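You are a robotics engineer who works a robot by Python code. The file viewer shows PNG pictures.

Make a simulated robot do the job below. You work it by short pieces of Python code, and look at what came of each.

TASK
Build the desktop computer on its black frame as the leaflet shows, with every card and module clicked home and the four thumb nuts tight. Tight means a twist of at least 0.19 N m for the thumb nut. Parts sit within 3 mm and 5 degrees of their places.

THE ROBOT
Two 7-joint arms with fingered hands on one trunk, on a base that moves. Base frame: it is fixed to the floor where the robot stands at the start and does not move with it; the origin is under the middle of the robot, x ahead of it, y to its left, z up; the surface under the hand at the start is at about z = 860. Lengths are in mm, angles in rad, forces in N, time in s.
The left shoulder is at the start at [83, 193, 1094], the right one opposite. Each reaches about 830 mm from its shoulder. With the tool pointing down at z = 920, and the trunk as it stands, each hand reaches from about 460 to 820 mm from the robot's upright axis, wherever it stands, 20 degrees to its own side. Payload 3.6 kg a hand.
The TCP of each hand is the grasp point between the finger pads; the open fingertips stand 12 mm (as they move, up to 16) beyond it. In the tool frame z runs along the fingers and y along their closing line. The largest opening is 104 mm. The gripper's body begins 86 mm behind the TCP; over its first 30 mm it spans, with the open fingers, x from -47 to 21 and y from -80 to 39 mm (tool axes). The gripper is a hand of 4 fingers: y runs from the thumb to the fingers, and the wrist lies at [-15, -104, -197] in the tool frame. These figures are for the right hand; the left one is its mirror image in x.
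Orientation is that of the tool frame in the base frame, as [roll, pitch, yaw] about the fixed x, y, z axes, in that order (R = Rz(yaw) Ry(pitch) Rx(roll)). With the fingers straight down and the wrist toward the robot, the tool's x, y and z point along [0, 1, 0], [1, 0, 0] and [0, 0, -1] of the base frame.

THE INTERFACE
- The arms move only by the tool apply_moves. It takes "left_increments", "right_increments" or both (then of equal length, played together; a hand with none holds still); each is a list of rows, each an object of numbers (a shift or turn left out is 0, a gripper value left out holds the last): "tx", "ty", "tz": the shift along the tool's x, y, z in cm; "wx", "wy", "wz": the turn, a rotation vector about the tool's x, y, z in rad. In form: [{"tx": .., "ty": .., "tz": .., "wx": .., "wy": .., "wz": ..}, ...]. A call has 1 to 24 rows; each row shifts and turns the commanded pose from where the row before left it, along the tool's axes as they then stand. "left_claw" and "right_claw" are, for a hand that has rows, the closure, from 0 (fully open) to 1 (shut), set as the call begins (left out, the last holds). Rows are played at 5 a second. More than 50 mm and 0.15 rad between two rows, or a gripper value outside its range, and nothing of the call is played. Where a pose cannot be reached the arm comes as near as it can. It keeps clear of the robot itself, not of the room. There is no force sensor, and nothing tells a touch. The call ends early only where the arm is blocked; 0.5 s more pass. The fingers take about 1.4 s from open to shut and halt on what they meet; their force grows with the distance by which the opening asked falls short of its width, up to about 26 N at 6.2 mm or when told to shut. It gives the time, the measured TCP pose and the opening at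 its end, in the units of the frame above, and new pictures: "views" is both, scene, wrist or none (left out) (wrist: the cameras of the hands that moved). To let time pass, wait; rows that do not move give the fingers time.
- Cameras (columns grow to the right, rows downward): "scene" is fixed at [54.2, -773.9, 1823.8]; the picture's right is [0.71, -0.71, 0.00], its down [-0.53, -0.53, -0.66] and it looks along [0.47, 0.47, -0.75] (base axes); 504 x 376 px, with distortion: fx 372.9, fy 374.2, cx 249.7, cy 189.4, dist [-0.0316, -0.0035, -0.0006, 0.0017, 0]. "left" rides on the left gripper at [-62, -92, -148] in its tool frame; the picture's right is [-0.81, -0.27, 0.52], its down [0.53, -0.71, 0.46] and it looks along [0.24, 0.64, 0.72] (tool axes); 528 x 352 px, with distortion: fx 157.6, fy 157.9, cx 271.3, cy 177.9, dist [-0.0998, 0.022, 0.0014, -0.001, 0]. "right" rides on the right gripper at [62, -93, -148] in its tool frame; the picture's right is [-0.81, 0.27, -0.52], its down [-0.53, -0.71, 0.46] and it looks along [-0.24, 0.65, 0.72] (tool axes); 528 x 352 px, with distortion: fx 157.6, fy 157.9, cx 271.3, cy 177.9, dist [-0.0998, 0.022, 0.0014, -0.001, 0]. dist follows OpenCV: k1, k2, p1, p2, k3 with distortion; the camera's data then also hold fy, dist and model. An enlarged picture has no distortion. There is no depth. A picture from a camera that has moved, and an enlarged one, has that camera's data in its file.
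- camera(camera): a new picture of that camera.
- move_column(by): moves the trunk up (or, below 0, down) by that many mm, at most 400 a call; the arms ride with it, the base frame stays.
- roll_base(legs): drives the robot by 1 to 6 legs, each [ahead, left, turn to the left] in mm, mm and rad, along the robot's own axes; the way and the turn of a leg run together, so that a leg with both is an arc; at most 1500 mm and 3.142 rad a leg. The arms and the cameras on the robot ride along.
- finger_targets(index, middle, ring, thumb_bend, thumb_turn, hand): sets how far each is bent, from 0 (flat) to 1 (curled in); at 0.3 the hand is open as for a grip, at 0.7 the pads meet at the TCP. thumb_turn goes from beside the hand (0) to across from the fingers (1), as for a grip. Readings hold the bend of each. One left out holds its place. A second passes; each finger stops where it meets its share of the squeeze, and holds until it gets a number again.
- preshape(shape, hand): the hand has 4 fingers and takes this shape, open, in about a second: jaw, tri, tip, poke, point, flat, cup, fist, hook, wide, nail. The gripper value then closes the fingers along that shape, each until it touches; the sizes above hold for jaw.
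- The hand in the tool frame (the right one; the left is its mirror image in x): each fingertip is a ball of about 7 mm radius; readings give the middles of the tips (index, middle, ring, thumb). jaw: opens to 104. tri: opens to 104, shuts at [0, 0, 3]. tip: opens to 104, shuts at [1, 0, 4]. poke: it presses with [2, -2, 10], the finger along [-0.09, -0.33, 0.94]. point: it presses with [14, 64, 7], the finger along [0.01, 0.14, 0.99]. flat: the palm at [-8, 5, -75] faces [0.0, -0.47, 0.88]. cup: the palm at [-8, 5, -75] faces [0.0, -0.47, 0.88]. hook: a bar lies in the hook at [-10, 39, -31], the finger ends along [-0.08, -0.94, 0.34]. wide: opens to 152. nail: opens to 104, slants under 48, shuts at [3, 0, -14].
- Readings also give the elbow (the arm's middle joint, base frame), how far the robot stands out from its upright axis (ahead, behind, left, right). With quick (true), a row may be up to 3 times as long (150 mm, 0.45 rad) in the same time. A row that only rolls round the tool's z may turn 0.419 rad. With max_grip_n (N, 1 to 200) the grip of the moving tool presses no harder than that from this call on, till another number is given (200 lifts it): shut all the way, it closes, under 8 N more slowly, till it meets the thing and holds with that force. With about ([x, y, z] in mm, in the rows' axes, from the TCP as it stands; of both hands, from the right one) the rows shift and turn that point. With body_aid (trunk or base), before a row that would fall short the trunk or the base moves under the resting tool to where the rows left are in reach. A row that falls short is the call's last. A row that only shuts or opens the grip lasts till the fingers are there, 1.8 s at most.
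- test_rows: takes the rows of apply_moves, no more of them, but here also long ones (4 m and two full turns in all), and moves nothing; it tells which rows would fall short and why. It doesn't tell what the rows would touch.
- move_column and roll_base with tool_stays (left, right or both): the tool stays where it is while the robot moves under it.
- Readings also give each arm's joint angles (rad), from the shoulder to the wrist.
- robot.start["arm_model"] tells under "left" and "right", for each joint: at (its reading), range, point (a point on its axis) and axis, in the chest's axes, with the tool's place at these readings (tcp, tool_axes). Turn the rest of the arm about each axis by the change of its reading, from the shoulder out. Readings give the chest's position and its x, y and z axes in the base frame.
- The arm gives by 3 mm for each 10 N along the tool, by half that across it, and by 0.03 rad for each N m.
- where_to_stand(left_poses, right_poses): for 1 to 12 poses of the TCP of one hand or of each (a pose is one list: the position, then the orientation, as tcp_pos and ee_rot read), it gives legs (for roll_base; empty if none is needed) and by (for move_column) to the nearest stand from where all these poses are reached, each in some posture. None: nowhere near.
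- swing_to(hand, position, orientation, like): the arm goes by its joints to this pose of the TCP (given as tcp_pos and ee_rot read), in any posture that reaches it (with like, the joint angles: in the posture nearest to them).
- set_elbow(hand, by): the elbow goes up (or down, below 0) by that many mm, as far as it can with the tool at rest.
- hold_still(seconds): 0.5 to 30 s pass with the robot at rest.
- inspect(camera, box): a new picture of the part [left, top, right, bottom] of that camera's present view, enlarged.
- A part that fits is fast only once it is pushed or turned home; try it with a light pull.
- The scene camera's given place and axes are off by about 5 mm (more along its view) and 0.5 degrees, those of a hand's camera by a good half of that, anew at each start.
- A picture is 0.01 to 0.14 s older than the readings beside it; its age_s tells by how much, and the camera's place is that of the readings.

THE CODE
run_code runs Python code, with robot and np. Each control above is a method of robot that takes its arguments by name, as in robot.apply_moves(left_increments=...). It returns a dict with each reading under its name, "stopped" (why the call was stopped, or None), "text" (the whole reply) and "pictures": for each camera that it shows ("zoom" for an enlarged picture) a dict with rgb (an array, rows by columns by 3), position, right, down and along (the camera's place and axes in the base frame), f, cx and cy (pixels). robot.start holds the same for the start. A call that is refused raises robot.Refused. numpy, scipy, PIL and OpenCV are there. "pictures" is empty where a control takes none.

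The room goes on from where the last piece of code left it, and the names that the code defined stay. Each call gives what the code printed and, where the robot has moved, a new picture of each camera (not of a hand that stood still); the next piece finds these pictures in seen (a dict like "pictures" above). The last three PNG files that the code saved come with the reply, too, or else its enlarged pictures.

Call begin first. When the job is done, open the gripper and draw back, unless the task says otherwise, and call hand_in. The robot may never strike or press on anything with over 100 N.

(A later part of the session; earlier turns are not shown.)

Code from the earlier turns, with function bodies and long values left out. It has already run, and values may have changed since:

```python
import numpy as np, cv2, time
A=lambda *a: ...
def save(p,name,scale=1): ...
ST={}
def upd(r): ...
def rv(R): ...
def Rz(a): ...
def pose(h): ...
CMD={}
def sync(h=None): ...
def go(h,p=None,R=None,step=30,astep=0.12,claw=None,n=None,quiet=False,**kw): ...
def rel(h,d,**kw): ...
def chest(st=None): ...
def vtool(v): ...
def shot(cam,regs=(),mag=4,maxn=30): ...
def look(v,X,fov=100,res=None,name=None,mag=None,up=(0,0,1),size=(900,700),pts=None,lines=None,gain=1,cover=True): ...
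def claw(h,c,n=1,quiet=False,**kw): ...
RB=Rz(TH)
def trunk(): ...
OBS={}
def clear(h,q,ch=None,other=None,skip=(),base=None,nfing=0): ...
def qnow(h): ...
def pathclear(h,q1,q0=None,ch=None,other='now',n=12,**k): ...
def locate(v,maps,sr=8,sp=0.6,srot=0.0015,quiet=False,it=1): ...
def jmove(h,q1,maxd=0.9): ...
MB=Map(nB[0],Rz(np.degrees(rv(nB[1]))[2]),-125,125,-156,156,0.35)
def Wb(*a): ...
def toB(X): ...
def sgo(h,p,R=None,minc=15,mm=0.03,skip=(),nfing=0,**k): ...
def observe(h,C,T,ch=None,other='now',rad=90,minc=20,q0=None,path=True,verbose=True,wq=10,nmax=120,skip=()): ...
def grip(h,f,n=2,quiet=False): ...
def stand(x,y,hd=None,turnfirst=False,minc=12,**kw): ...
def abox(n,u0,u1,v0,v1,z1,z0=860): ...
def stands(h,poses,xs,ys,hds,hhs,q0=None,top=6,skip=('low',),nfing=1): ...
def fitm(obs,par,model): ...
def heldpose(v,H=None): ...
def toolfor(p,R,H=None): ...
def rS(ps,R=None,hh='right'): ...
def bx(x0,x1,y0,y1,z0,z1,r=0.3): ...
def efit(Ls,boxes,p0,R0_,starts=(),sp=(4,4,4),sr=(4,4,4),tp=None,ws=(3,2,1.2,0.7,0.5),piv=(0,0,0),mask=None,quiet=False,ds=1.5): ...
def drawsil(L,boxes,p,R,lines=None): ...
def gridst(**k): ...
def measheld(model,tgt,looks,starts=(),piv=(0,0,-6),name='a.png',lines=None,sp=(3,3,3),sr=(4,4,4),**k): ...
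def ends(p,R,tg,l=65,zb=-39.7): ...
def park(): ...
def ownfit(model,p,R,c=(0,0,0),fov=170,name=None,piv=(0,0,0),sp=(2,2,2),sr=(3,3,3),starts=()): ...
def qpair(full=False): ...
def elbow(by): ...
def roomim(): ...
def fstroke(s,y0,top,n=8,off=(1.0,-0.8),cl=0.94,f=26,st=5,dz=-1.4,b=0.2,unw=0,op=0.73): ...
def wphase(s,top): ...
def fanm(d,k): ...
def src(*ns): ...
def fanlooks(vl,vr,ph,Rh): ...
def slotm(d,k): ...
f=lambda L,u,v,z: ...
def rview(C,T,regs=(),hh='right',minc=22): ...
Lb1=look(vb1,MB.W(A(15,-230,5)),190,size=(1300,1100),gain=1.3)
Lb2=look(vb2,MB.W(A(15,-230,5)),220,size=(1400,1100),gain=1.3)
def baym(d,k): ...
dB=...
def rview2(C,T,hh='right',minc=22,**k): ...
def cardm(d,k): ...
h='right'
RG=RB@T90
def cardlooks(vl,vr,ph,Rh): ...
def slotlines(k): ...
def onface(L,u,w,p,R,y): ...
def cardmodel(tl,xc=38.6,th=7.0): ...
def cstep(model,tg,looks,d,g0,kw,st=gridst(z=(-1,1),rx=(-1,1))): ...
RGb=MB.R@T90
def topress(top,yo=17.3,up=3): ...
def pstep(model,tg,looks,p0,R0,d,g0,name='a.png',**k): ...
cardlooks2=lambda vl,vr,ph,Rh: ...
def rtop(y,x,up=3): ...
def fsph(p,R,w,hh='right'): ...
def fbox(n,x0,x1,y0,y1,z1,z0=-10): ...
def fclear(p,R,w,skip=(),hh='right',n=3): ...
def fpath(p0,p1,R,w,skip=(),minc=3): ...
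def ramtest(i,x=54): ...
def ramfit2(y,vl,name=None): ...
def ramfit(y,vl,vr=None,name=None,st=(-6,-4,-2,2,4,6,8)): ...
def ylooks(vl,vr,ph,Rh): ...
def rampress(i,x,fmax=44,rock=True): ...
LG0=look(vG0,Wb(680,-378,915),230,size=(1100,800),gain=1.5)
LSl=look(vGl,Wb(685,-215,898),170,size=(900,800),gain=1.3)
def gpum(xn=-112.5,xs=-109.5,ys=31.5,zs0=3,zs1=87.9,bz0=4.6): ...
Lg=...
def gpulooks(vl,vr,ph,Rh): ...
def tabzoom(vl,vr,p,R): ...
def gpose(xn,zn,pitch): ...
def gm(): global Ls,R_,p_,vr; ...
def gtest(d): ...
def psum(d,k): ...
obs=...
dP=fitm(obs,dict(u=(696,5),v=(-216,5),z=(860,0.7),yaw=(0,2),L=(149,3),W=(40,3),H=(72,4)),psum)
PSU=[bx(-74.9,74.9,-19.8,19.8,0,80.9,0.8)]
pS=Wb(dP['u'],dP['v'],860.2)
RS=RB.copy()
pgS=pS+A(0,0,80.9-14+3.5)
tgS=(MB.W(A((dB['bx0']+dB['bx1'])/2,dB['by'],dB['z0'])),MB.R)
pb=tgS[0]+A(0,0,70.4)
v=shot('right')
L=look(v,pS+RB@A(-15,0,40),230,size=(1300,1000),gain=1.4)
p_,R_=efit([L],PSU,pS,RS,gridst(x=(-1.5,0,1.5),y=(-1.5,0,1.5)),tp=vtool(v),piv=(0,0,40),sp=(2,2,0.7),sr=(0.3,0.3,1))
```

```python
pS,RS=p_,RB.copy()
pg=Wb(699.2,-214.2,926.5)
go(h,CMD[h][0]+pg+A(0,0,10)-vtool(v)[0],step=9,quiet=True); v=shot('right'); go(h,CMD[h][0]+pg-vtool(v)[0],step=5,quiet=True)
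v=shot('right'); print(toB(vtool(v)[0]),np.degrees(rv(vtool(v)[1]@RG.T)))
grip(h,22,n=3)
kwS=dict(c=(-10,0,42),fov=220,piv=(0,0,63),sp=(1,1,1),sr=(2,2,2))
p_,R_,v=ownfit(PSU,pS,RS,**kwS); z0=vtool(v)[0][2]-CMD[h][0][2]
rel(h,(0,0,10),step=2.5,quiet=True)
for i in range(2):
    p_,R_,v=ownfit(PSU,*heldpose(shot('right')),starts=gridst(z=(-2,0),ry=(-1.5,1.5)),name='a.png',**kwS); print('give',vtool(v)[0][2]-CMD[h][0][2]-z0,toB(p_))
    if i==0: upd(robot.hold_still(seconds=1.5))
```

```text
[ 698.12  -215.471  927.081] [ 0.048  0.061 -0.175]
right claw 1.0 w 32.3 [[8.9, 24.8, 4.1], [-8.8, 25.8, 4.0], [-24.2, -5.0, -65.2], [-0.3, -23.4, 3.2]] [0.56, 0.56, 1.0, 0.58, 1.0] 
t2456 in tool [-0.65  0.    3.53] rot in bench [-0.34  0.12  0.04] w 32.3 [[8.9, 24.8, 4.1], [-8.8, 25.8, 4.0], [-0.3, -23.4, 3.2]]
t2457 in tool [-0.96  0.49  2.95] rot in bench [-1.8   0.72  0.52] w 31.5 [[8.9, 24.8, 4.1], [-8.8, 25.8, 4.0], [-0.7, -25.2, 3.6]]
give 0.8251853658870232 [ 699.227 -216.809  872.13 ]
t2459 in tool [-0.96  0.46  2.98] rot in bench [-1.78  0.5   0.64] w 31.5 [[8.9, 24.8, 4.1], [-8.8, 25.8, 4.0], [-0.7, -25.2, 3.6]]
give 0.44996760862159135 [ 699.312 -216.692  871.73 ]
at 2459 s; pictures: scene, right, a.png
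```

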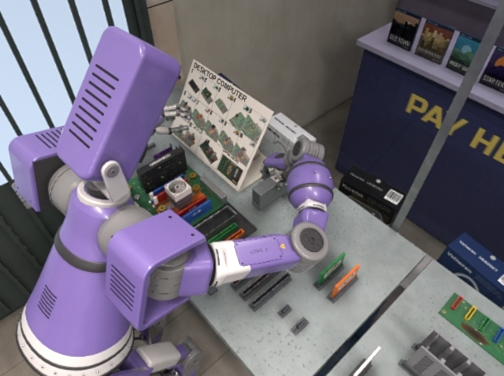

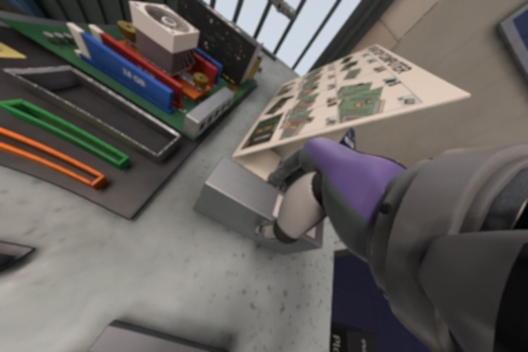

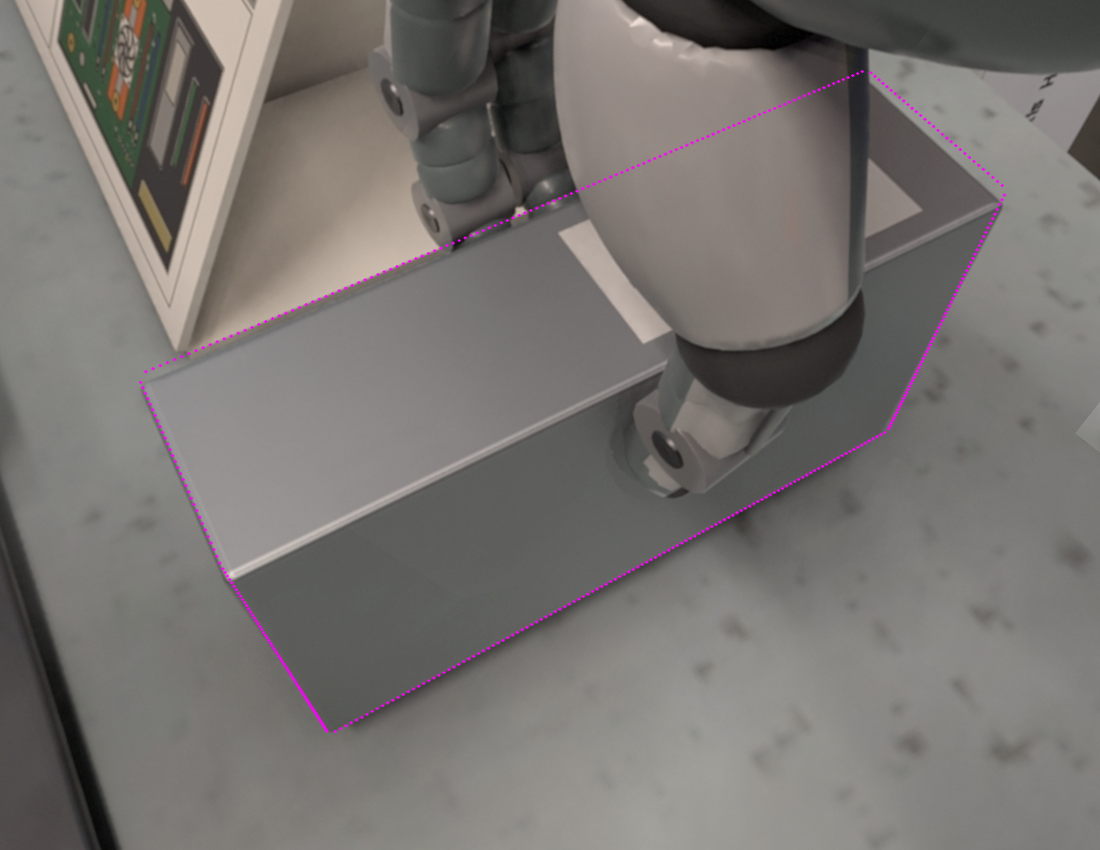

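```python
OBS.pop('psu',None)
sgo(h,CMD[h][0]+RB@A(0,-8,62),step=11,quiet=True,nfing=1); print(ST['right_width'])
p_,R_,v=ownfit(PSU,*heldpose(shot('right')),starts=gridst(rx=(1.3,0),y=(-1,0),z=(-1,0)),**kwS)
stand(-110,-180,4); print(ST['right_width'],pose(h)[0])
p_,R_,v=ownfit(PSU,*heldpose(shot('right')),starts=gridst(rx=(1,-1)),name='a.png',**kwS)
pT,RT=toolfor(*tgS); print(pT)
oS=list(rS([pT+A(0,0,70),pT],RT))+[A([np.r_[tgS[0]+MB.R@A(x,0,z),30] for x in (-55,-18,18,55) for z in (25,65,105)])]
for C in [(-200,-170,70),(-190,-130,80),(-210,-190,60)]:
    print(C); o=observe('left',MB.W(A(*C)),MB.W(A(0,-192,25)),other=oS,minc=24)
```

```text
31.4
t2460 in tool [-0.89 -0.52  3.99] rot in bench [-0.25  0.64  0.72] w 31.4 [[8.9, 24.8, 4.1], [-8.8, 25.8, 4.0], [-0.7, -25.2, 3.6]]
base [-114.6   -178.1      3.953] t 2462.2 out [620.0, 260.0, 499.0, 423.0] 
31.1 [ 455.2 -226.9  999.5]
t2462 in tool [-0.96 -0.74  4.  ] rot in bench [-1.51  0.17  0.85] w 31.1 [[9.4, 22.8, 3.7], [-8.8, 25.8, 4.0], [-1.3, -25.3, 3.4]]
[ 460.852 -210.563  936.696]
(-200, -170, 70)
1080 cands
sc57 q [ 0.32  0.14 -0.45  2.19 -1.05  0.1   0.29] tcp [ 361. -161. 1059.] z [ 1.   -0.05  0.03] cam [ 217. -135.  944.] clr 29 body path 24 gpu m0.32
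sc65 q [ 0.35  0.33 -0.59  2.22 -0.88 -0.38  0.76] tcp [ 363. -137.  977.] z [ 0.89 -0.12 -0.43] cam [ 181. -145.  945.] clr 27 ramR path 14 gpu m0.30
sc86 q [ 0.61  0.34 -0.49  2.17 -0.28 -0.5   0.15] tcp [ 436.  -99. 1033.] z [ 0.91 -0.01 -0.41] cam [ 255. -107.  993.] clr 29 other path 11 gpu m0.34
(-190, -130, 80)
1492 cands
sc9 q [ 0.63  0.33 -0.65  2.13 -0.4  -0.24 -0.11] tcp [ 405. -178. 1047.] z [ 0.99 -0.1  -0.14] cam [ 247. -136.  960.] clr 26 other path 15 gpu m0.38
sc10 q [ 0.67  0.43 -0.71  2.1  -1.12 -0.23  0.86] tcp [ 406. -171. 1049.] z [ 0.97 -0.18 -0.14] cam [ 247. -136.  960.] clr 26 other path 15 gpu m0.42
sc11 q [ 0.54  0.26 -0.52  2.08  0.09 -0.04 -0.39] tcp [ 406. -168. 1048.] z [ 0.96 -0.22 -0.15] cam [ 247. -136.  960.] clr 26 other path 17 gpu m0.44
(-210, -190, 60)
887 cands
sc1013 q [ 0.54  0.2  -0.83  2.1  -1.34 -0.46  0.43] tcp [ 376. -200. 1044.] z [ 0.99  0.15 -0.02] cam [ 223. -194.  940.] clr 25 other path 1 gpu m0.41
sc1035 q [ 0.69  0.3  -0.9   2.16 -0.99 -0.68  0.2 ] tcp [ 393. -180. 1042.] z [ 0.97  0.2  -0.12] cam [ 229. -176.  956.] clr 29 other path -3 gpu m0.36
sc1040 q [ 0.46  0.12 -0.61  2.18 -0.7  -0.3  -0.04] tcp [ 387. -179. 1051.] z [ 0.99  0.05 -0.16] cam [ 223. -173.  965.] clr 33 other path 10 gpu m0.33
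at 2462 s; pictures: scene, right, left, a.png
```

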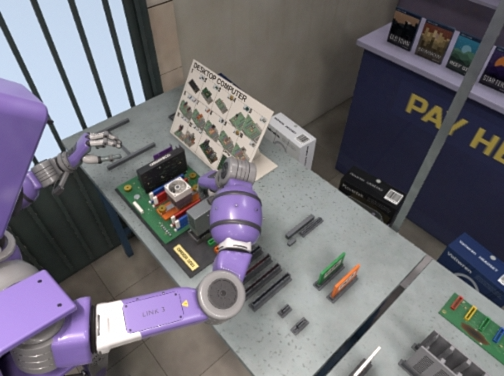

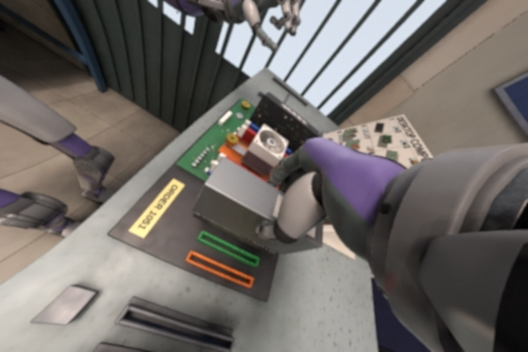

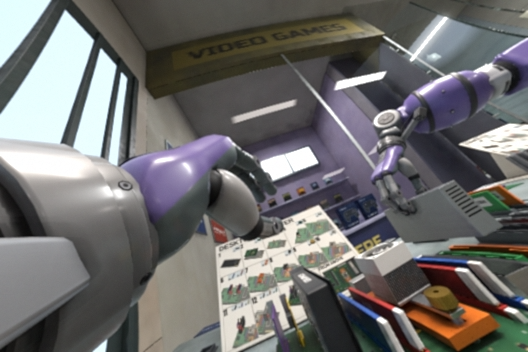

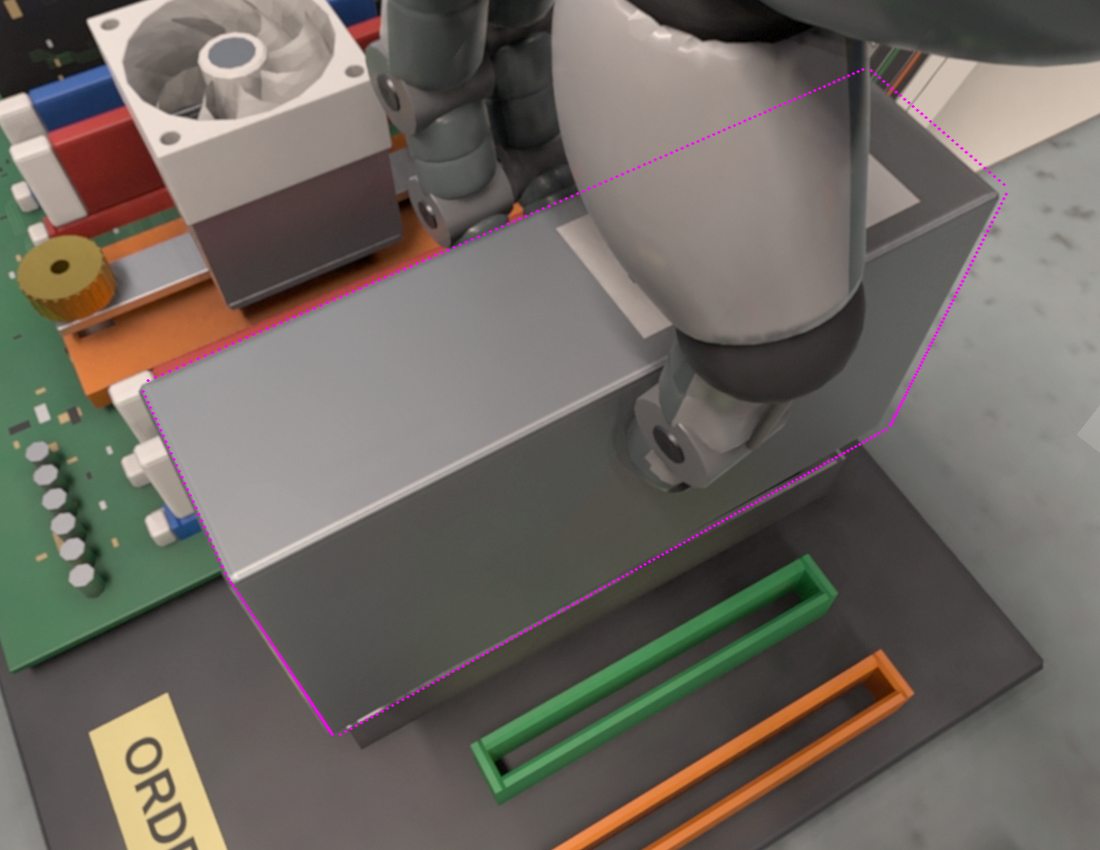

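```python
def via(hh,q1,other,n=150,minc=25,seed=0):
    q0=qnow(hh); c=pathclear(hh,q1,q0,chest(),other)
    if c[0]>=minc: return [q1],c
    rg=np.random.default_rng(seed); best=(c[0],[q1],c); lim=A(robot.start['arm_model'][hh]['range'])
    for i in range(n):
        qm=np.clip((q0+q1)/2+rg.normal(size=7)*0.3,lim[:,0]+0.2,lim[:,1]-0.2)
        if clear(hh,qm,chest(),other)[0]<=best[0]: continue
        a=pathclear(hh,qm,q0,chest(),other)
        if a[0]<=best[0]: continue
        b=pathclear(hh,q1,qm,chest(),other); c=min(a,b)
        if c[0]>best[0]: best=(c[0],[qm,q1],c)
        if best[0]>=minc: break
    return best[1],best[2]
def gowatch(C,T,other,minc=24,hh='left'):
    o=observe(hh,C,T,other=other,minc=minc,verbose=False,path=False); print('cam',(MB.R.T@(o[0][4]-MB.p)).round(),o[0][1].round(2),o[0][5])
    Q,c=via(hh,o[0][1],other,minc=min(minc,o[0][5][0]-0.5)); print(len(Q),c); assert c[0]>18
    for q in Q: assert jmove(hh,q)
    sync()
gowatch(MB.W(A(-195,-150,75)),MB.W(A(0,-192,25)),oS)
vl=shot('left',[MB.pts()],3,maxn=6); locate(vl,[MB]); vr=shot('right',[MB.pts()],2.5,maxn=6); locate(vr,[MB])
def rect(x,y,l,w,z): return MB.W(A([[x-l/2,y-w/2,z],[x+l/2,y-w/2,z],[x+l/2,y+w/2,z],[x-l/2,y+w/2,z],[x-l/2,y-w/2,z]]))
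BAYL=[(rect((dB['bx0']+dB['bx1'])/2,dB['by'],dB['bx1']-dB['bx0'],dB['bw'],dB['bH']),(0,255,255))]+[(rect((dB['x0']+dB['x1'])/2,dB[k],dB['x1']-dB['x0'],dB['w'],dB['H']),(0,255,255)) for k in ('gy','oy')]
def psulooks(vl,vr,ph,Rh): return [look(vl,ph+Rh@A(-50,0,22),125,size=(850,950),gain=1.3),look(vr,ph+Rh@A(-12,-8,28),225,size=(1100,950),gain=1.4)]
ph,Rh=heldpose(vr); Ls=psulooks(vl,vr,ph,Rh); save(np.hstack([drawsil(L,PSU,ph,Rh,BAYL) for L in Ls]),'a.png')
```

```text
cam [-195. -150.   75.] [ 0.73  0.41 -0.86  2.14 -0.99 -0.49  0.46] (np.float64(27.862435246943633), 'other')
2 (np.float64(24.459965189238176), 'other')
l t2465 p [ 389.4 -112.5 1081.3] err [ 0.9 -0.2  0.8] [-0.  -0.1  0. ] w 28.3 q [ 1.48  0.96 -1.54  2.32 -0.79 -0.98  2.51] 
l t2467 p [ 384.  -169.8 1058.2] err [ 0.7  0.6 -1.2] [ 0.1  0.2 -0.2] w 28.3 q [ 1.25  0.78 -1.35  2.25 -0.87 -0.83  1.85] 
l t2468 p [ 389.1 -191.3 1057.4] err [ 0.4 -0.5 -0.1] [ 0.3 -0.3  0.5] w 28.3 q [ 1.26  0.67 -1.39  2.2  -0.96 -0.87  1.34] 
l t2470 p [ 401.  -179.5 1043.5] err [ 0.5 -0.7 -0.9] [ 0.3 -0.1 -0.1] w 28.3 q [ 0.91  0.52 -1.08  2.14 -1.07 -0.68  0.65] 
locate: few matches 0
loc right n [11] inl 10 e0.76 d [0.43 0.84 0.15] [ 0.07 -0.04 -0.03] sd [0.4  0.44 0.5 ]
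at 2470 s; pictures: scene, left, a.png
```

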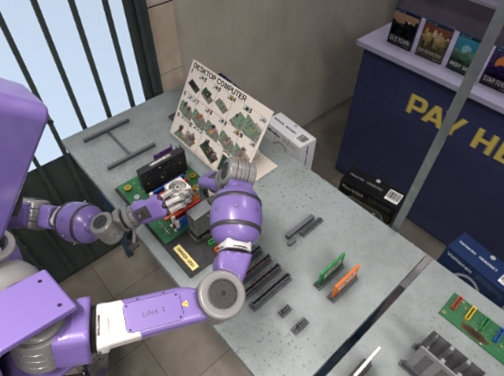

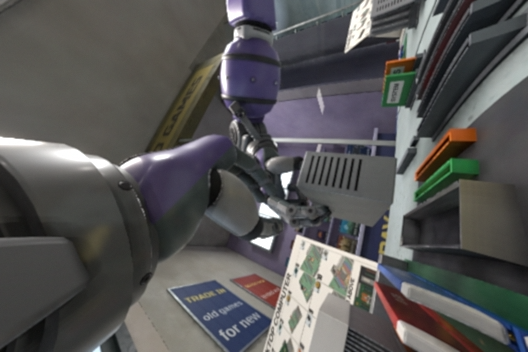

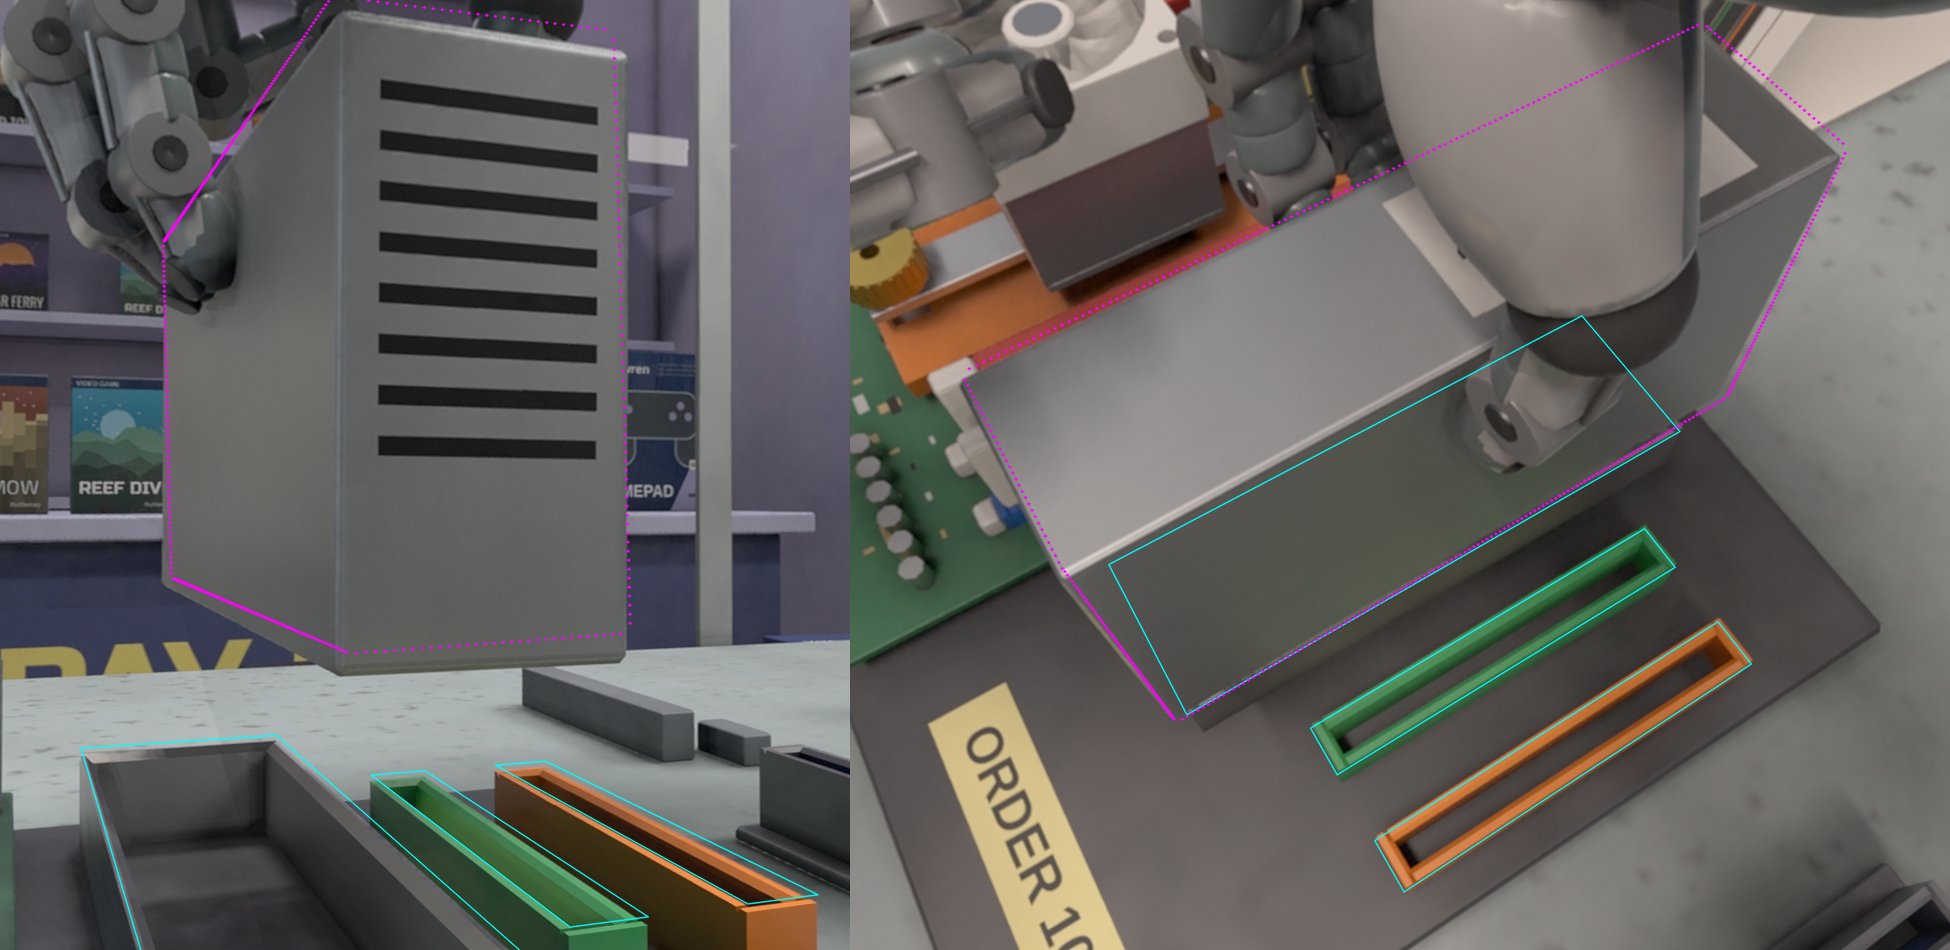

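```python
XB=(dB['bx0']+dB['bx1'])/2; XD=(dB['x0']+dB['x1'])/2
STRU=[bx(dB['bx0'],dB['bx1'],dB['by']-dB['bw']/2,dB['by']+dB['bw']/2,dB['z0'],dB['bH'],0.05)]+[bx(dB['x0'],dB['x1'],dB[k]-dB['w']/2,dB[k]+dB['w']/2,dB['z0'],dB['H'],0.05) for k in ('gy','oy')]
OCC=[]   # (model,p,R) of installed things
def hidden(Xw,C,objs,pad=1.5):
    k=np.zeros(len(Xw),bool)
    for model,p,R in objs:
        X=(Xw-p)@R; c0=R.T@(C-p); D=c0-X; D=np.where(np.abs(D)<1e-9,1e-9,D)
        for c,hs,r in model:
            t1=(c-hs-pad-X)/D; t2=(c+hs+pad-X)/D; lo=np.minimum(t1,t2).max(1); hi=np.maximum(t1,t2).min(1); k|=(hi>np.maximum(lo,0.03))&(lo<1)
    return k
def locbay(v,objs,tp=None,name=None,quiet=True):
    v.fix=None; d=np.linalg.norm(v.P[0]-MB.W(A(20,-225,0)))
    L=look(v,MB.W(A(0,-228,0)),220 if v.cam=='right' else 175,size=(1200,900),gain=1.4); C=MB.R.T@(v.P[0]-MB.p)
    def mk(Xw,L):
        u=L.px(Xw).round().astype(int); u[:,0]=u[:,0].clip(0,L.size[0]-1); u[:,1]=u[:,1].clip(0,L.size[1]-1)
        return ~hidden(Xw,L.v.P[0],objs)&(L.valid[u[:,1],u[:,0]])
    L.valid=cv2.erode((L.im.max(2)>0).astype(np.uint8),np.ones((25,25),np.uint8))>0
    p,R=efit([L],STRU,MB.p,MB.R,gridst(z=(-1.5,0,1.5),y=(-1.2,1.2)),sp=(1,1,1),sr=(0.2,0.2,0.2),piv=C,tp=tp,mask=mk,ws=(2,1.2,0.7,0.5),quiet=quiet)
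    if name: save(drawsil(L,STRU,p,R),name)
    P,Rc=v.P; Q=MB.R@R.T; v.fix=(MB.p+Q@(P-p),Q@Rc)
    if not quiet: print(v.cam,'cam shift',(v.fix[0]-P).round(2),np.degrees(rv(Q)).round(2))
    return v
if 'qpair0' not in globals(): qpair0=qpair
HM=PSU
def qpair(full=False,quiet=True):
    vr=shot('right'); ph,Rh=heldpose(vr); objs=OCC+([(HM,ph,Rh)] if HM else [])
    locbay(vr,objs,vtool(vr),name=None if quiet else 'b.png',quiet=quiet); vl=shot('left'); locbay(vl,objs,vtool(vr),name=None if quiet else 'c.png',quiet=quiet); return vl,vr
vl,vr=qpair(quiet=False)
kwSm=dict(piv=(0,0,63),sp=(3,3,3),sr=(2,2,2),lines=BAYL)
p_,R_,vr,Ls=measheld(PSU,tgS,psulooks,gridst(z=(-2,0),rx=(0,1.5)),**kwSm)
```

```text
efit [np.float64(0.61)] [ 0.07 -0.01  0.48 -0.12 -0.05  0.06] others [np.float64(0.61), np.float64(0.61), np.float64(0.61), np.float64(0.61), np.float64(0.6), np.float64(0.6)]
right cam shift [-0.07  0.01 -0.48] [ 0.12  0.04 -0.06]
efit [np.float64(0.62)] [-0.02 -0.16 -0.74  0.09  0.11  0.04] others [np.float64(0.62), np.float64(0.62), np.float64(0.62), np.float64(0.62), np.float64(0.62), np.float64(0.62)]
left cam shift [0.02 0.16 0.74] [-0.09 -0.1  -0.04]
efit [np.float64(0.48), np.float64(0.52)] [-0.95  0.72 -1.33  0.51  0.1   0.47] others [np.float64(0.5), np.float64(0.49), np.float64(0.49), np.float64(0.48), np.float64(0.47)]
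  off [ -6.17 -16.59  60.72] rot [-0.9   0.33  1.26] give [-0.44  0.65 -0.25] w 30.8 t2470
at 2470 s; pictures: b.png, c.png, a.png
```

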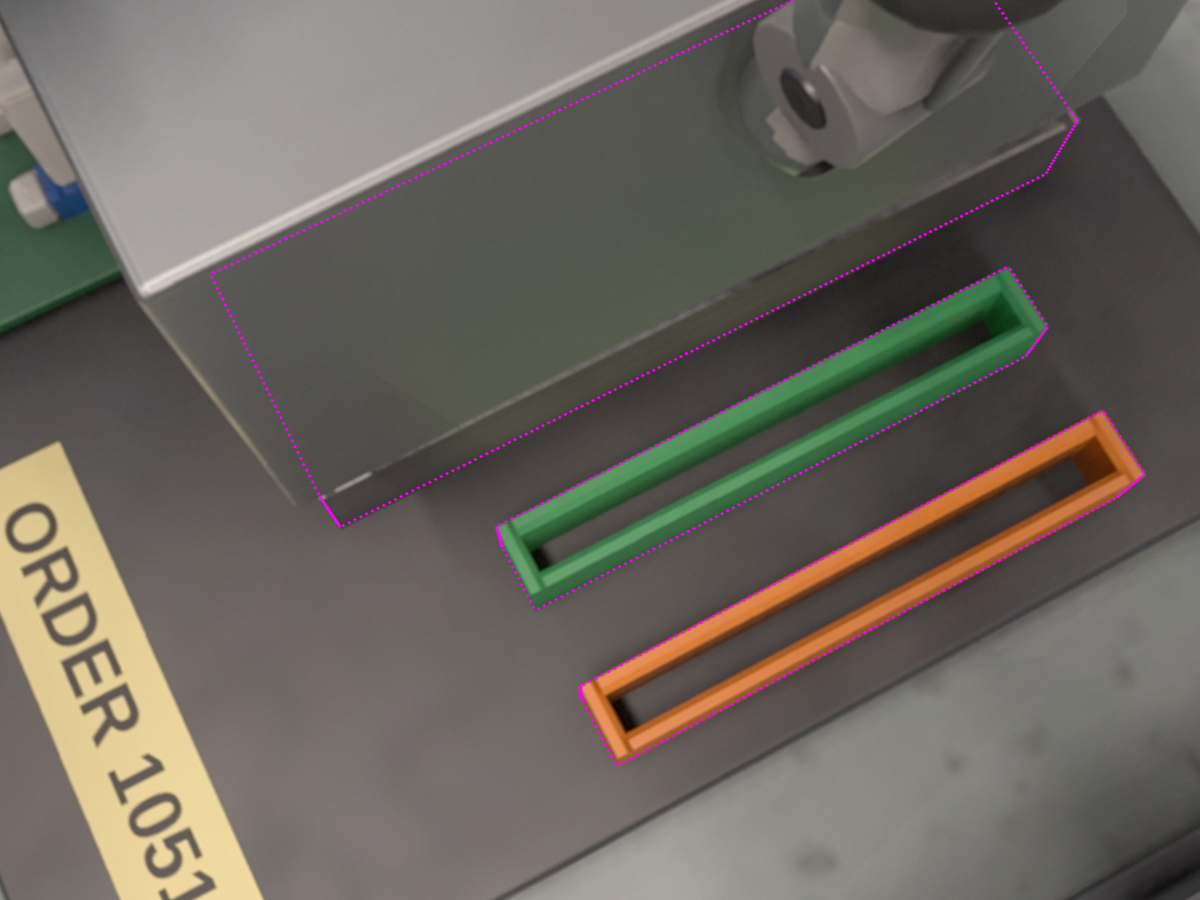

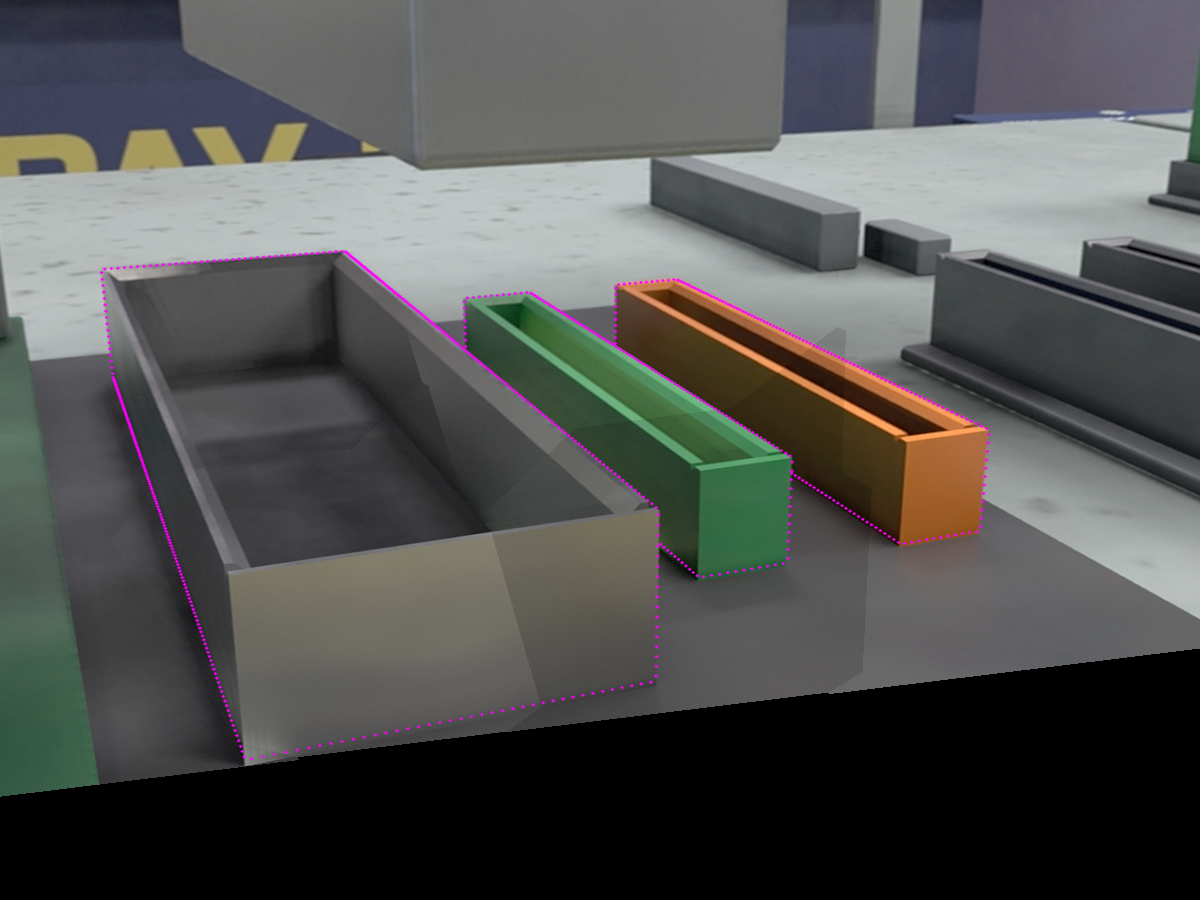

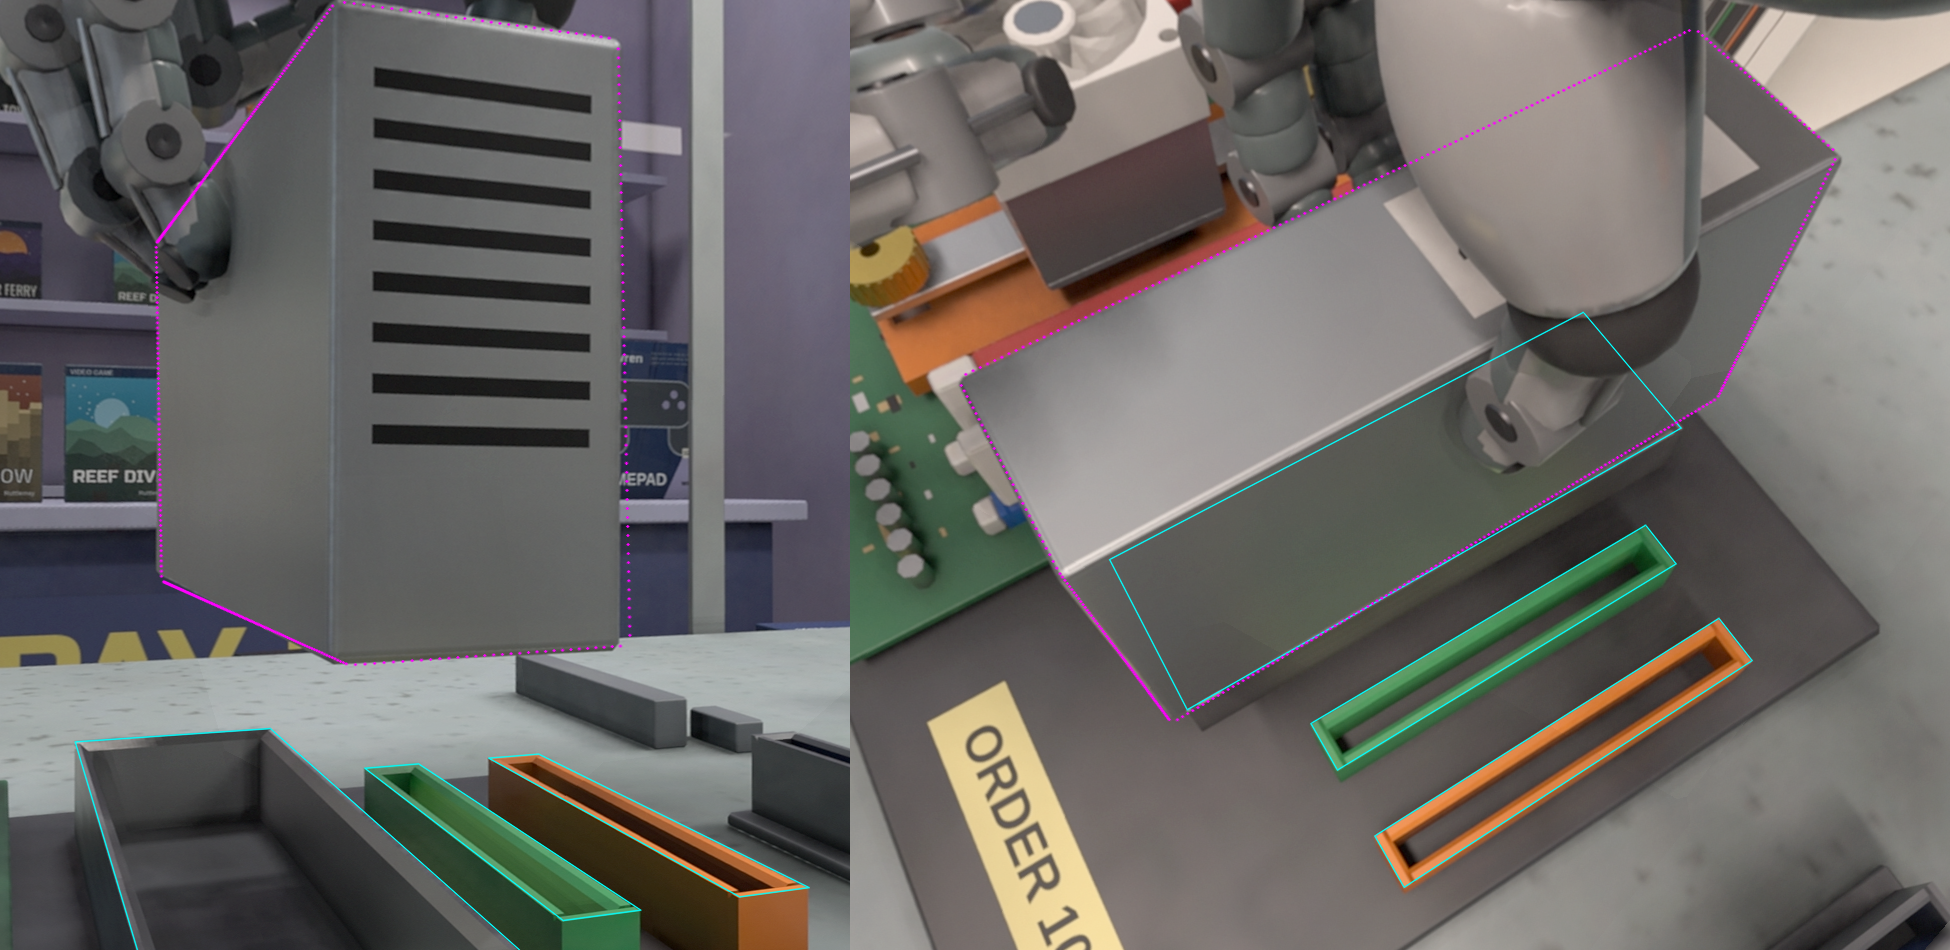

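```python
for n in ['measheld','servo','cstep','pstep','stepto','qpair','psulooks','ends']:
    try:
        print(src(n))
    except Exception as e:
        print(n,'ERR',e)
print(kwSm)
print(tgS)
```

```text
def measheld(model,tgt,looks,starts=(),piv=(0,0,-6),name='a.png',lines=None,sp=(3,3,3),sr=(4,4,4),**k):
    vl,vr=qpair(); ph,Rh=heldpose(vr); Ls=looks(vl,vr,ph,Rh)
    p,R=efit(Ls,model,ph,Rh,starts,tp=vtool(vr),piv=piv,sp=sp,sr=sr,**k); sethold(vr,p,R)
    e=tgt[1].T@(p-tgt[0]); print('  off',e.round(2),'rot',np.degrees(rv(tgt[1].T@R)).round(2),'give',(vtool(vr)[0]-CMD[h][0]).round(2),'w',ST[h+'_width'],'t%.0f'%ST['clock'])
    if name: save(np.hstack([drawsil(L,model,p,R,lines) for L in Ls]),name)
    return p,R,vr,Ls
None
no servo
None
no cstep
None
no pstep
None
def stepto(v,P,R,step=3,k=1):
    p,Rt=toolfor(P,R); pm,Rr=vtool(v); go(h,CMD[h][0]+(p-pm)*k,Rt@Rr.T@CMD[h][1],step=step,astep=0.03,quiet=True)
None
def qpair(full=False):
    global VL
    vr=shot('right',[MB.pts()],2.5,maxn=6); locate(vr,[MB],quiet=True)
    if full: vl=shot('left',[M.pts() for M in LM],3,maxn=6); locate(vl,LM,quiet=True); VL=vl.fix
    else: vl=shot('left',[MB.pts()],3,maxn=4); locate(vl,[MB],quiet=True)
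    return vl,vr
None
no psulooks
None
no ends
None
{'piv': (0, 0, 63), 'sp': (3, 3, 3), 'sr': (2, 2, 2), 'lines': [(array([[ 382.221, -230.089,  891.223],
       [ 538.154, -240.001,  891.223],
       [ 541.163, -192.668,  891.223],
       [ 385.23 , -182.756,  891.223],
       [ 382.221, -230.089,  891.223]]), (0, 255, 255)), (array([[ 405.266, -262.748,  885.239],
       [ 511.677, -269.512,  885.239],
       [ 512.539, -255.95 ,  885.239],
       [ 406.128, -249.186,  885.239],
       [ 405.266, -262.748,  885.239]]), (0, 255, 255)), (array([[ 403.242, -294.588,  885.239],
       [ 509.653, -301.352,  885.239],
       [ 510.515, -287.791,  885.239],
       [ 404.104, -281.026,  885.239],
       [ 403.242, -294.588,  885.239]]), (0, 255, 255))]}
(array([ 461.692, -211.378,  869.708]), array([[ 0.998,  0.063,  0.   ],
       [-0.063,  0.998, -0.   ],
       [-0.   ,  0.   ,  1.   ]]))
at 2470 s; pictures: none, as the robot has not moved
```

```python
import inspect
import linecache
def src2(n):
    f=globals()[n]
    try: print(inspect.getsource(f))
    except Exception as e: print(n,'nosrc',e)
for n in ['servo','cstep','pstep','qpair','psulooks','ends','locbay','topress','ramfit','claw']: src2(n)
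```

```text
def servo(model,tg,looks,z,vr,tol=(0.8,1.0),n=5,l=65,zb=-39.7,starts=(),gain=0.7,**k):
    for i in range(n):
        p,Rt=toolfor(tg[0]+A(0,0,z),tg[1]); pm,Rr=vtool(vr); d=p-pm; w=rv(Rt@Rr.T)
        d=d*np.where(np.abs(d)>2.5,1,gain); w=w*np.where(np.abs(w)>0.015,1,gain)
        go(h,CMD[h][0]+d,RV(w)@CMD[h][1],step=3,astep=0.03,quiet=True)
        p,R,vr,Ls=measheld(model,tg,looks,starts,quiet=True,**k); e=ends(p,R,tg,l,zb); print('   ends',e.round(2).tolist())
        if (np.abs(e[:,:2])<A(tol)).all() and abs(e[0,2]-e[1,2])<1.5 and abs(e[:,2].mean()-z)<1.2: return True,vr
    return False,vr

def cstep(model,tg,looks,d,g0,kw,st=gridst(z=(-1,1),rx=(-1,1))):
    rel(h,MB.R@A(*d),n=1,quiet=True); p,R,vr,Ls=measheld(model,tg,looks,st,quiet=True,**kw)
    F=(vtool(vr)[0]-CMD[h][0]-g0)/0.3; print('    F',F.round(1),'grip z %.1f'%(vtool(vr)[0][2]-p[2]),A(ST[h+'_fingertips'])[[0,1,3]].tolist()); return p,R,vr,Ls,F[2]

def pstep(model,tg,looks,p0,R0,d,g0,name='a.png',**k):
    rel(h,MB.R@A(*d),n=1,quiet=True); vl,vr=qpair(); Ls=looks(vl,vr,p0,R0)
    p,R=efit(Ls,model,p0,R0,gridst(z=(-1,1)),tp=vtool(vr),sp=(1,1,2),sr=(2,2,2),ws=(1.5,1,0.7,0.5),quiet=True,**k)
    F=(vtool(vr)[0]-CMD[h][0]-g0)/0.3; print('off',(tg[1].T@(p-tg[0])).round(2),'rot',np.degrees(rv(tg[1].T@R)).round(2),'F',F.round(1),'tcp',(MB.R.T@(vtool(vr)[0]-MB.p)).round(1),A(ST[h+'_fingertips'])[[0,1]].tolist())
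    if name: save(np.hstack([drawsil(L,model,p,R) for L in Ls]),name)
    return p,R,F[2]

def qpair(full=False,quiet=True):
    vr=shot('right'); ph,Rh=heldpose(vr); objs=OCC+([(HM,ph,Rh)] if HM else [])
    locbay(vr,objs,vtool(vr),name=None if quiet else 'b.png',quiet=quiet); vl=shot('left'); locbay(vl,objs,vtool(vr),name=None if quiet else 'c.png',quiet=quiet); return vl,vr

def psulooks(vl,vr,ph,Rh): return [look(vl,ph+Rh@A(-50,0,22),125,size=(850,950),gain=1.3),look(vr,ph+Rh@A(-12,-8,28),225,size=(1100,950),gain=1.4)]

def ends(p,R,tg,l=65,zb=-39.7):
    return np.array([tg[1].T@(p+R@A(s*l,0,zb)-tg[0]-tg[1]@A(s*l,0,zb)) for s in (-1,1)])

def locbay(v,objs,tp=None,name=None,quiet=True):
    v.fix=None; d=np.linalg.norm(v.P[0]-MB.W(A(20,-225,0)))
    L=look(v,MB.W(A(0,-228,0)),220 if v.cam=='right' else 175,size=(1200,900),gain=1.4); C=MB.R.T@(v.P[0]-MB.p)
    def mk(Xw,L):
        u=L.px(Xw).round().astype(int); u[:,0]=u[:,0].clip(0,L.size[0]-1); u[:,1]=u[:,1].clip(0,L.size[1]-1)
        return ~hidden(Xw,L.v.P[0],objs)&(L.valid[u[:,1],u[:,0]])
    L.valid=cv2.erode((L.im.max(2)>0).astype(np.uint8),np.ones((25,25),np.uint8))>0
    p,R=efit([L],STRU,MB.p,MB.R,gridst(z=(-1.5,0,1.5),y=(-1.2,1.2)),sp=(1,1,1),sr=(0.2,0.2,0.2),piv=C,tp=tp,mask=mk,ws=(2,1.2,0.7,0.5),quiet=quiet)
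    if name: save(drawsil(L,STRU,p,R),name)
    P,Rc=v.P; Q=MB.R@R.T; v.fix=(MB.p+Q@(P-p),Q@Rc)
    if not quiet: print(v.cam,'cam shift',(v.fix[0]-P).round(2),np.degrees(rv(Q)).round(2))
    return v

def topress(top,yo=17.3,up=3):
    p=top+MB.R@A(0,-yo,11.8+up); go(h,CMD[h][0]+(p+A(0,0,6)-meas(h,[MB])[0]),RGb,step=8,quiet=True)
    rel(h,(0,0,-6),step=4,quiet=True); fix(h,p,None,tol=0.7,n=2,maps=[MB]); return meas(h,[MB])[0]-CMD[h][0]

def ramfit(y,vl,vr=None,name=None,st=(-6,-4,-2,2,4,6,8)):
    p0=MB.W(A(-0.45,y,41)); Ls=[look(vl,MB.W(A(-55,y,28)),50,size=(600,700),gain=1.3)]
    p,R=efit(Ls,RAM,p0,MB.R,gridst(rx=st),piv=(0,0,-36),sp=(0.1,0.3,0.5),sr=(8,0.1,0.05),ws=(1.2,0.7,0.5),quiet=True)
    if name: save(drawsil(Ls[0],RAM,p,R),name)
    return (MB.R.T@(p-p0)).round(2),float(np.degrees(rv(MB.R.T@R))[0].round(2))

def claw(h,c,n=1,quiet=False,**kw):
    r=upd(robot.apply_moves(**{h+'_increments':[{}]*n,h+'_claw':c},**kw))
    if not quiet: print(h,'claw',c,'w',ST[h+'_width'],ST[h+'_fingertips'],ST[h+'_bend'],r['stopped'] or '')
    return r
at 2470 s; pictures: none, as the robot has not moved
```

```python
stP=gridst(rx=(-1.5,0,1.5),y=(-1,1))
p,R,vr,Ls=measheld(PSU,tgS,psulooks,stP,**kwSm)
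print(ends(p,R,tgS,75,0).round(2))
print(ST['right_fingertips'],ST['right_width'])
```

```text
efit [np.float64(0.56), np.float64(0.53)] [-0.32 -0.38  0.39  0.85 -0.44 -0.49] others [np.float64(0.54), np.float64(0.49), np.float64(0.49), np.float64(0.49), np.float64(0.49), np.float64(0.49)]
  off [ -6.01 -16.04  61.11] rot [-0.06 -0.1   0.77] give [-0.44  0.66 -0.26] w 30.8 t2470
[[ -5.91 -17.    60.92]
 [ -6.11 -15.07  61.3 ]]
[[9.9, 24.1, 2.8], [-8.8, 25.8, 4.0], [-25.7, -3.4, -65.7], [-0.2, -24.7, 3.1]] 30.8
at 2470 s; pictures: a.png
```

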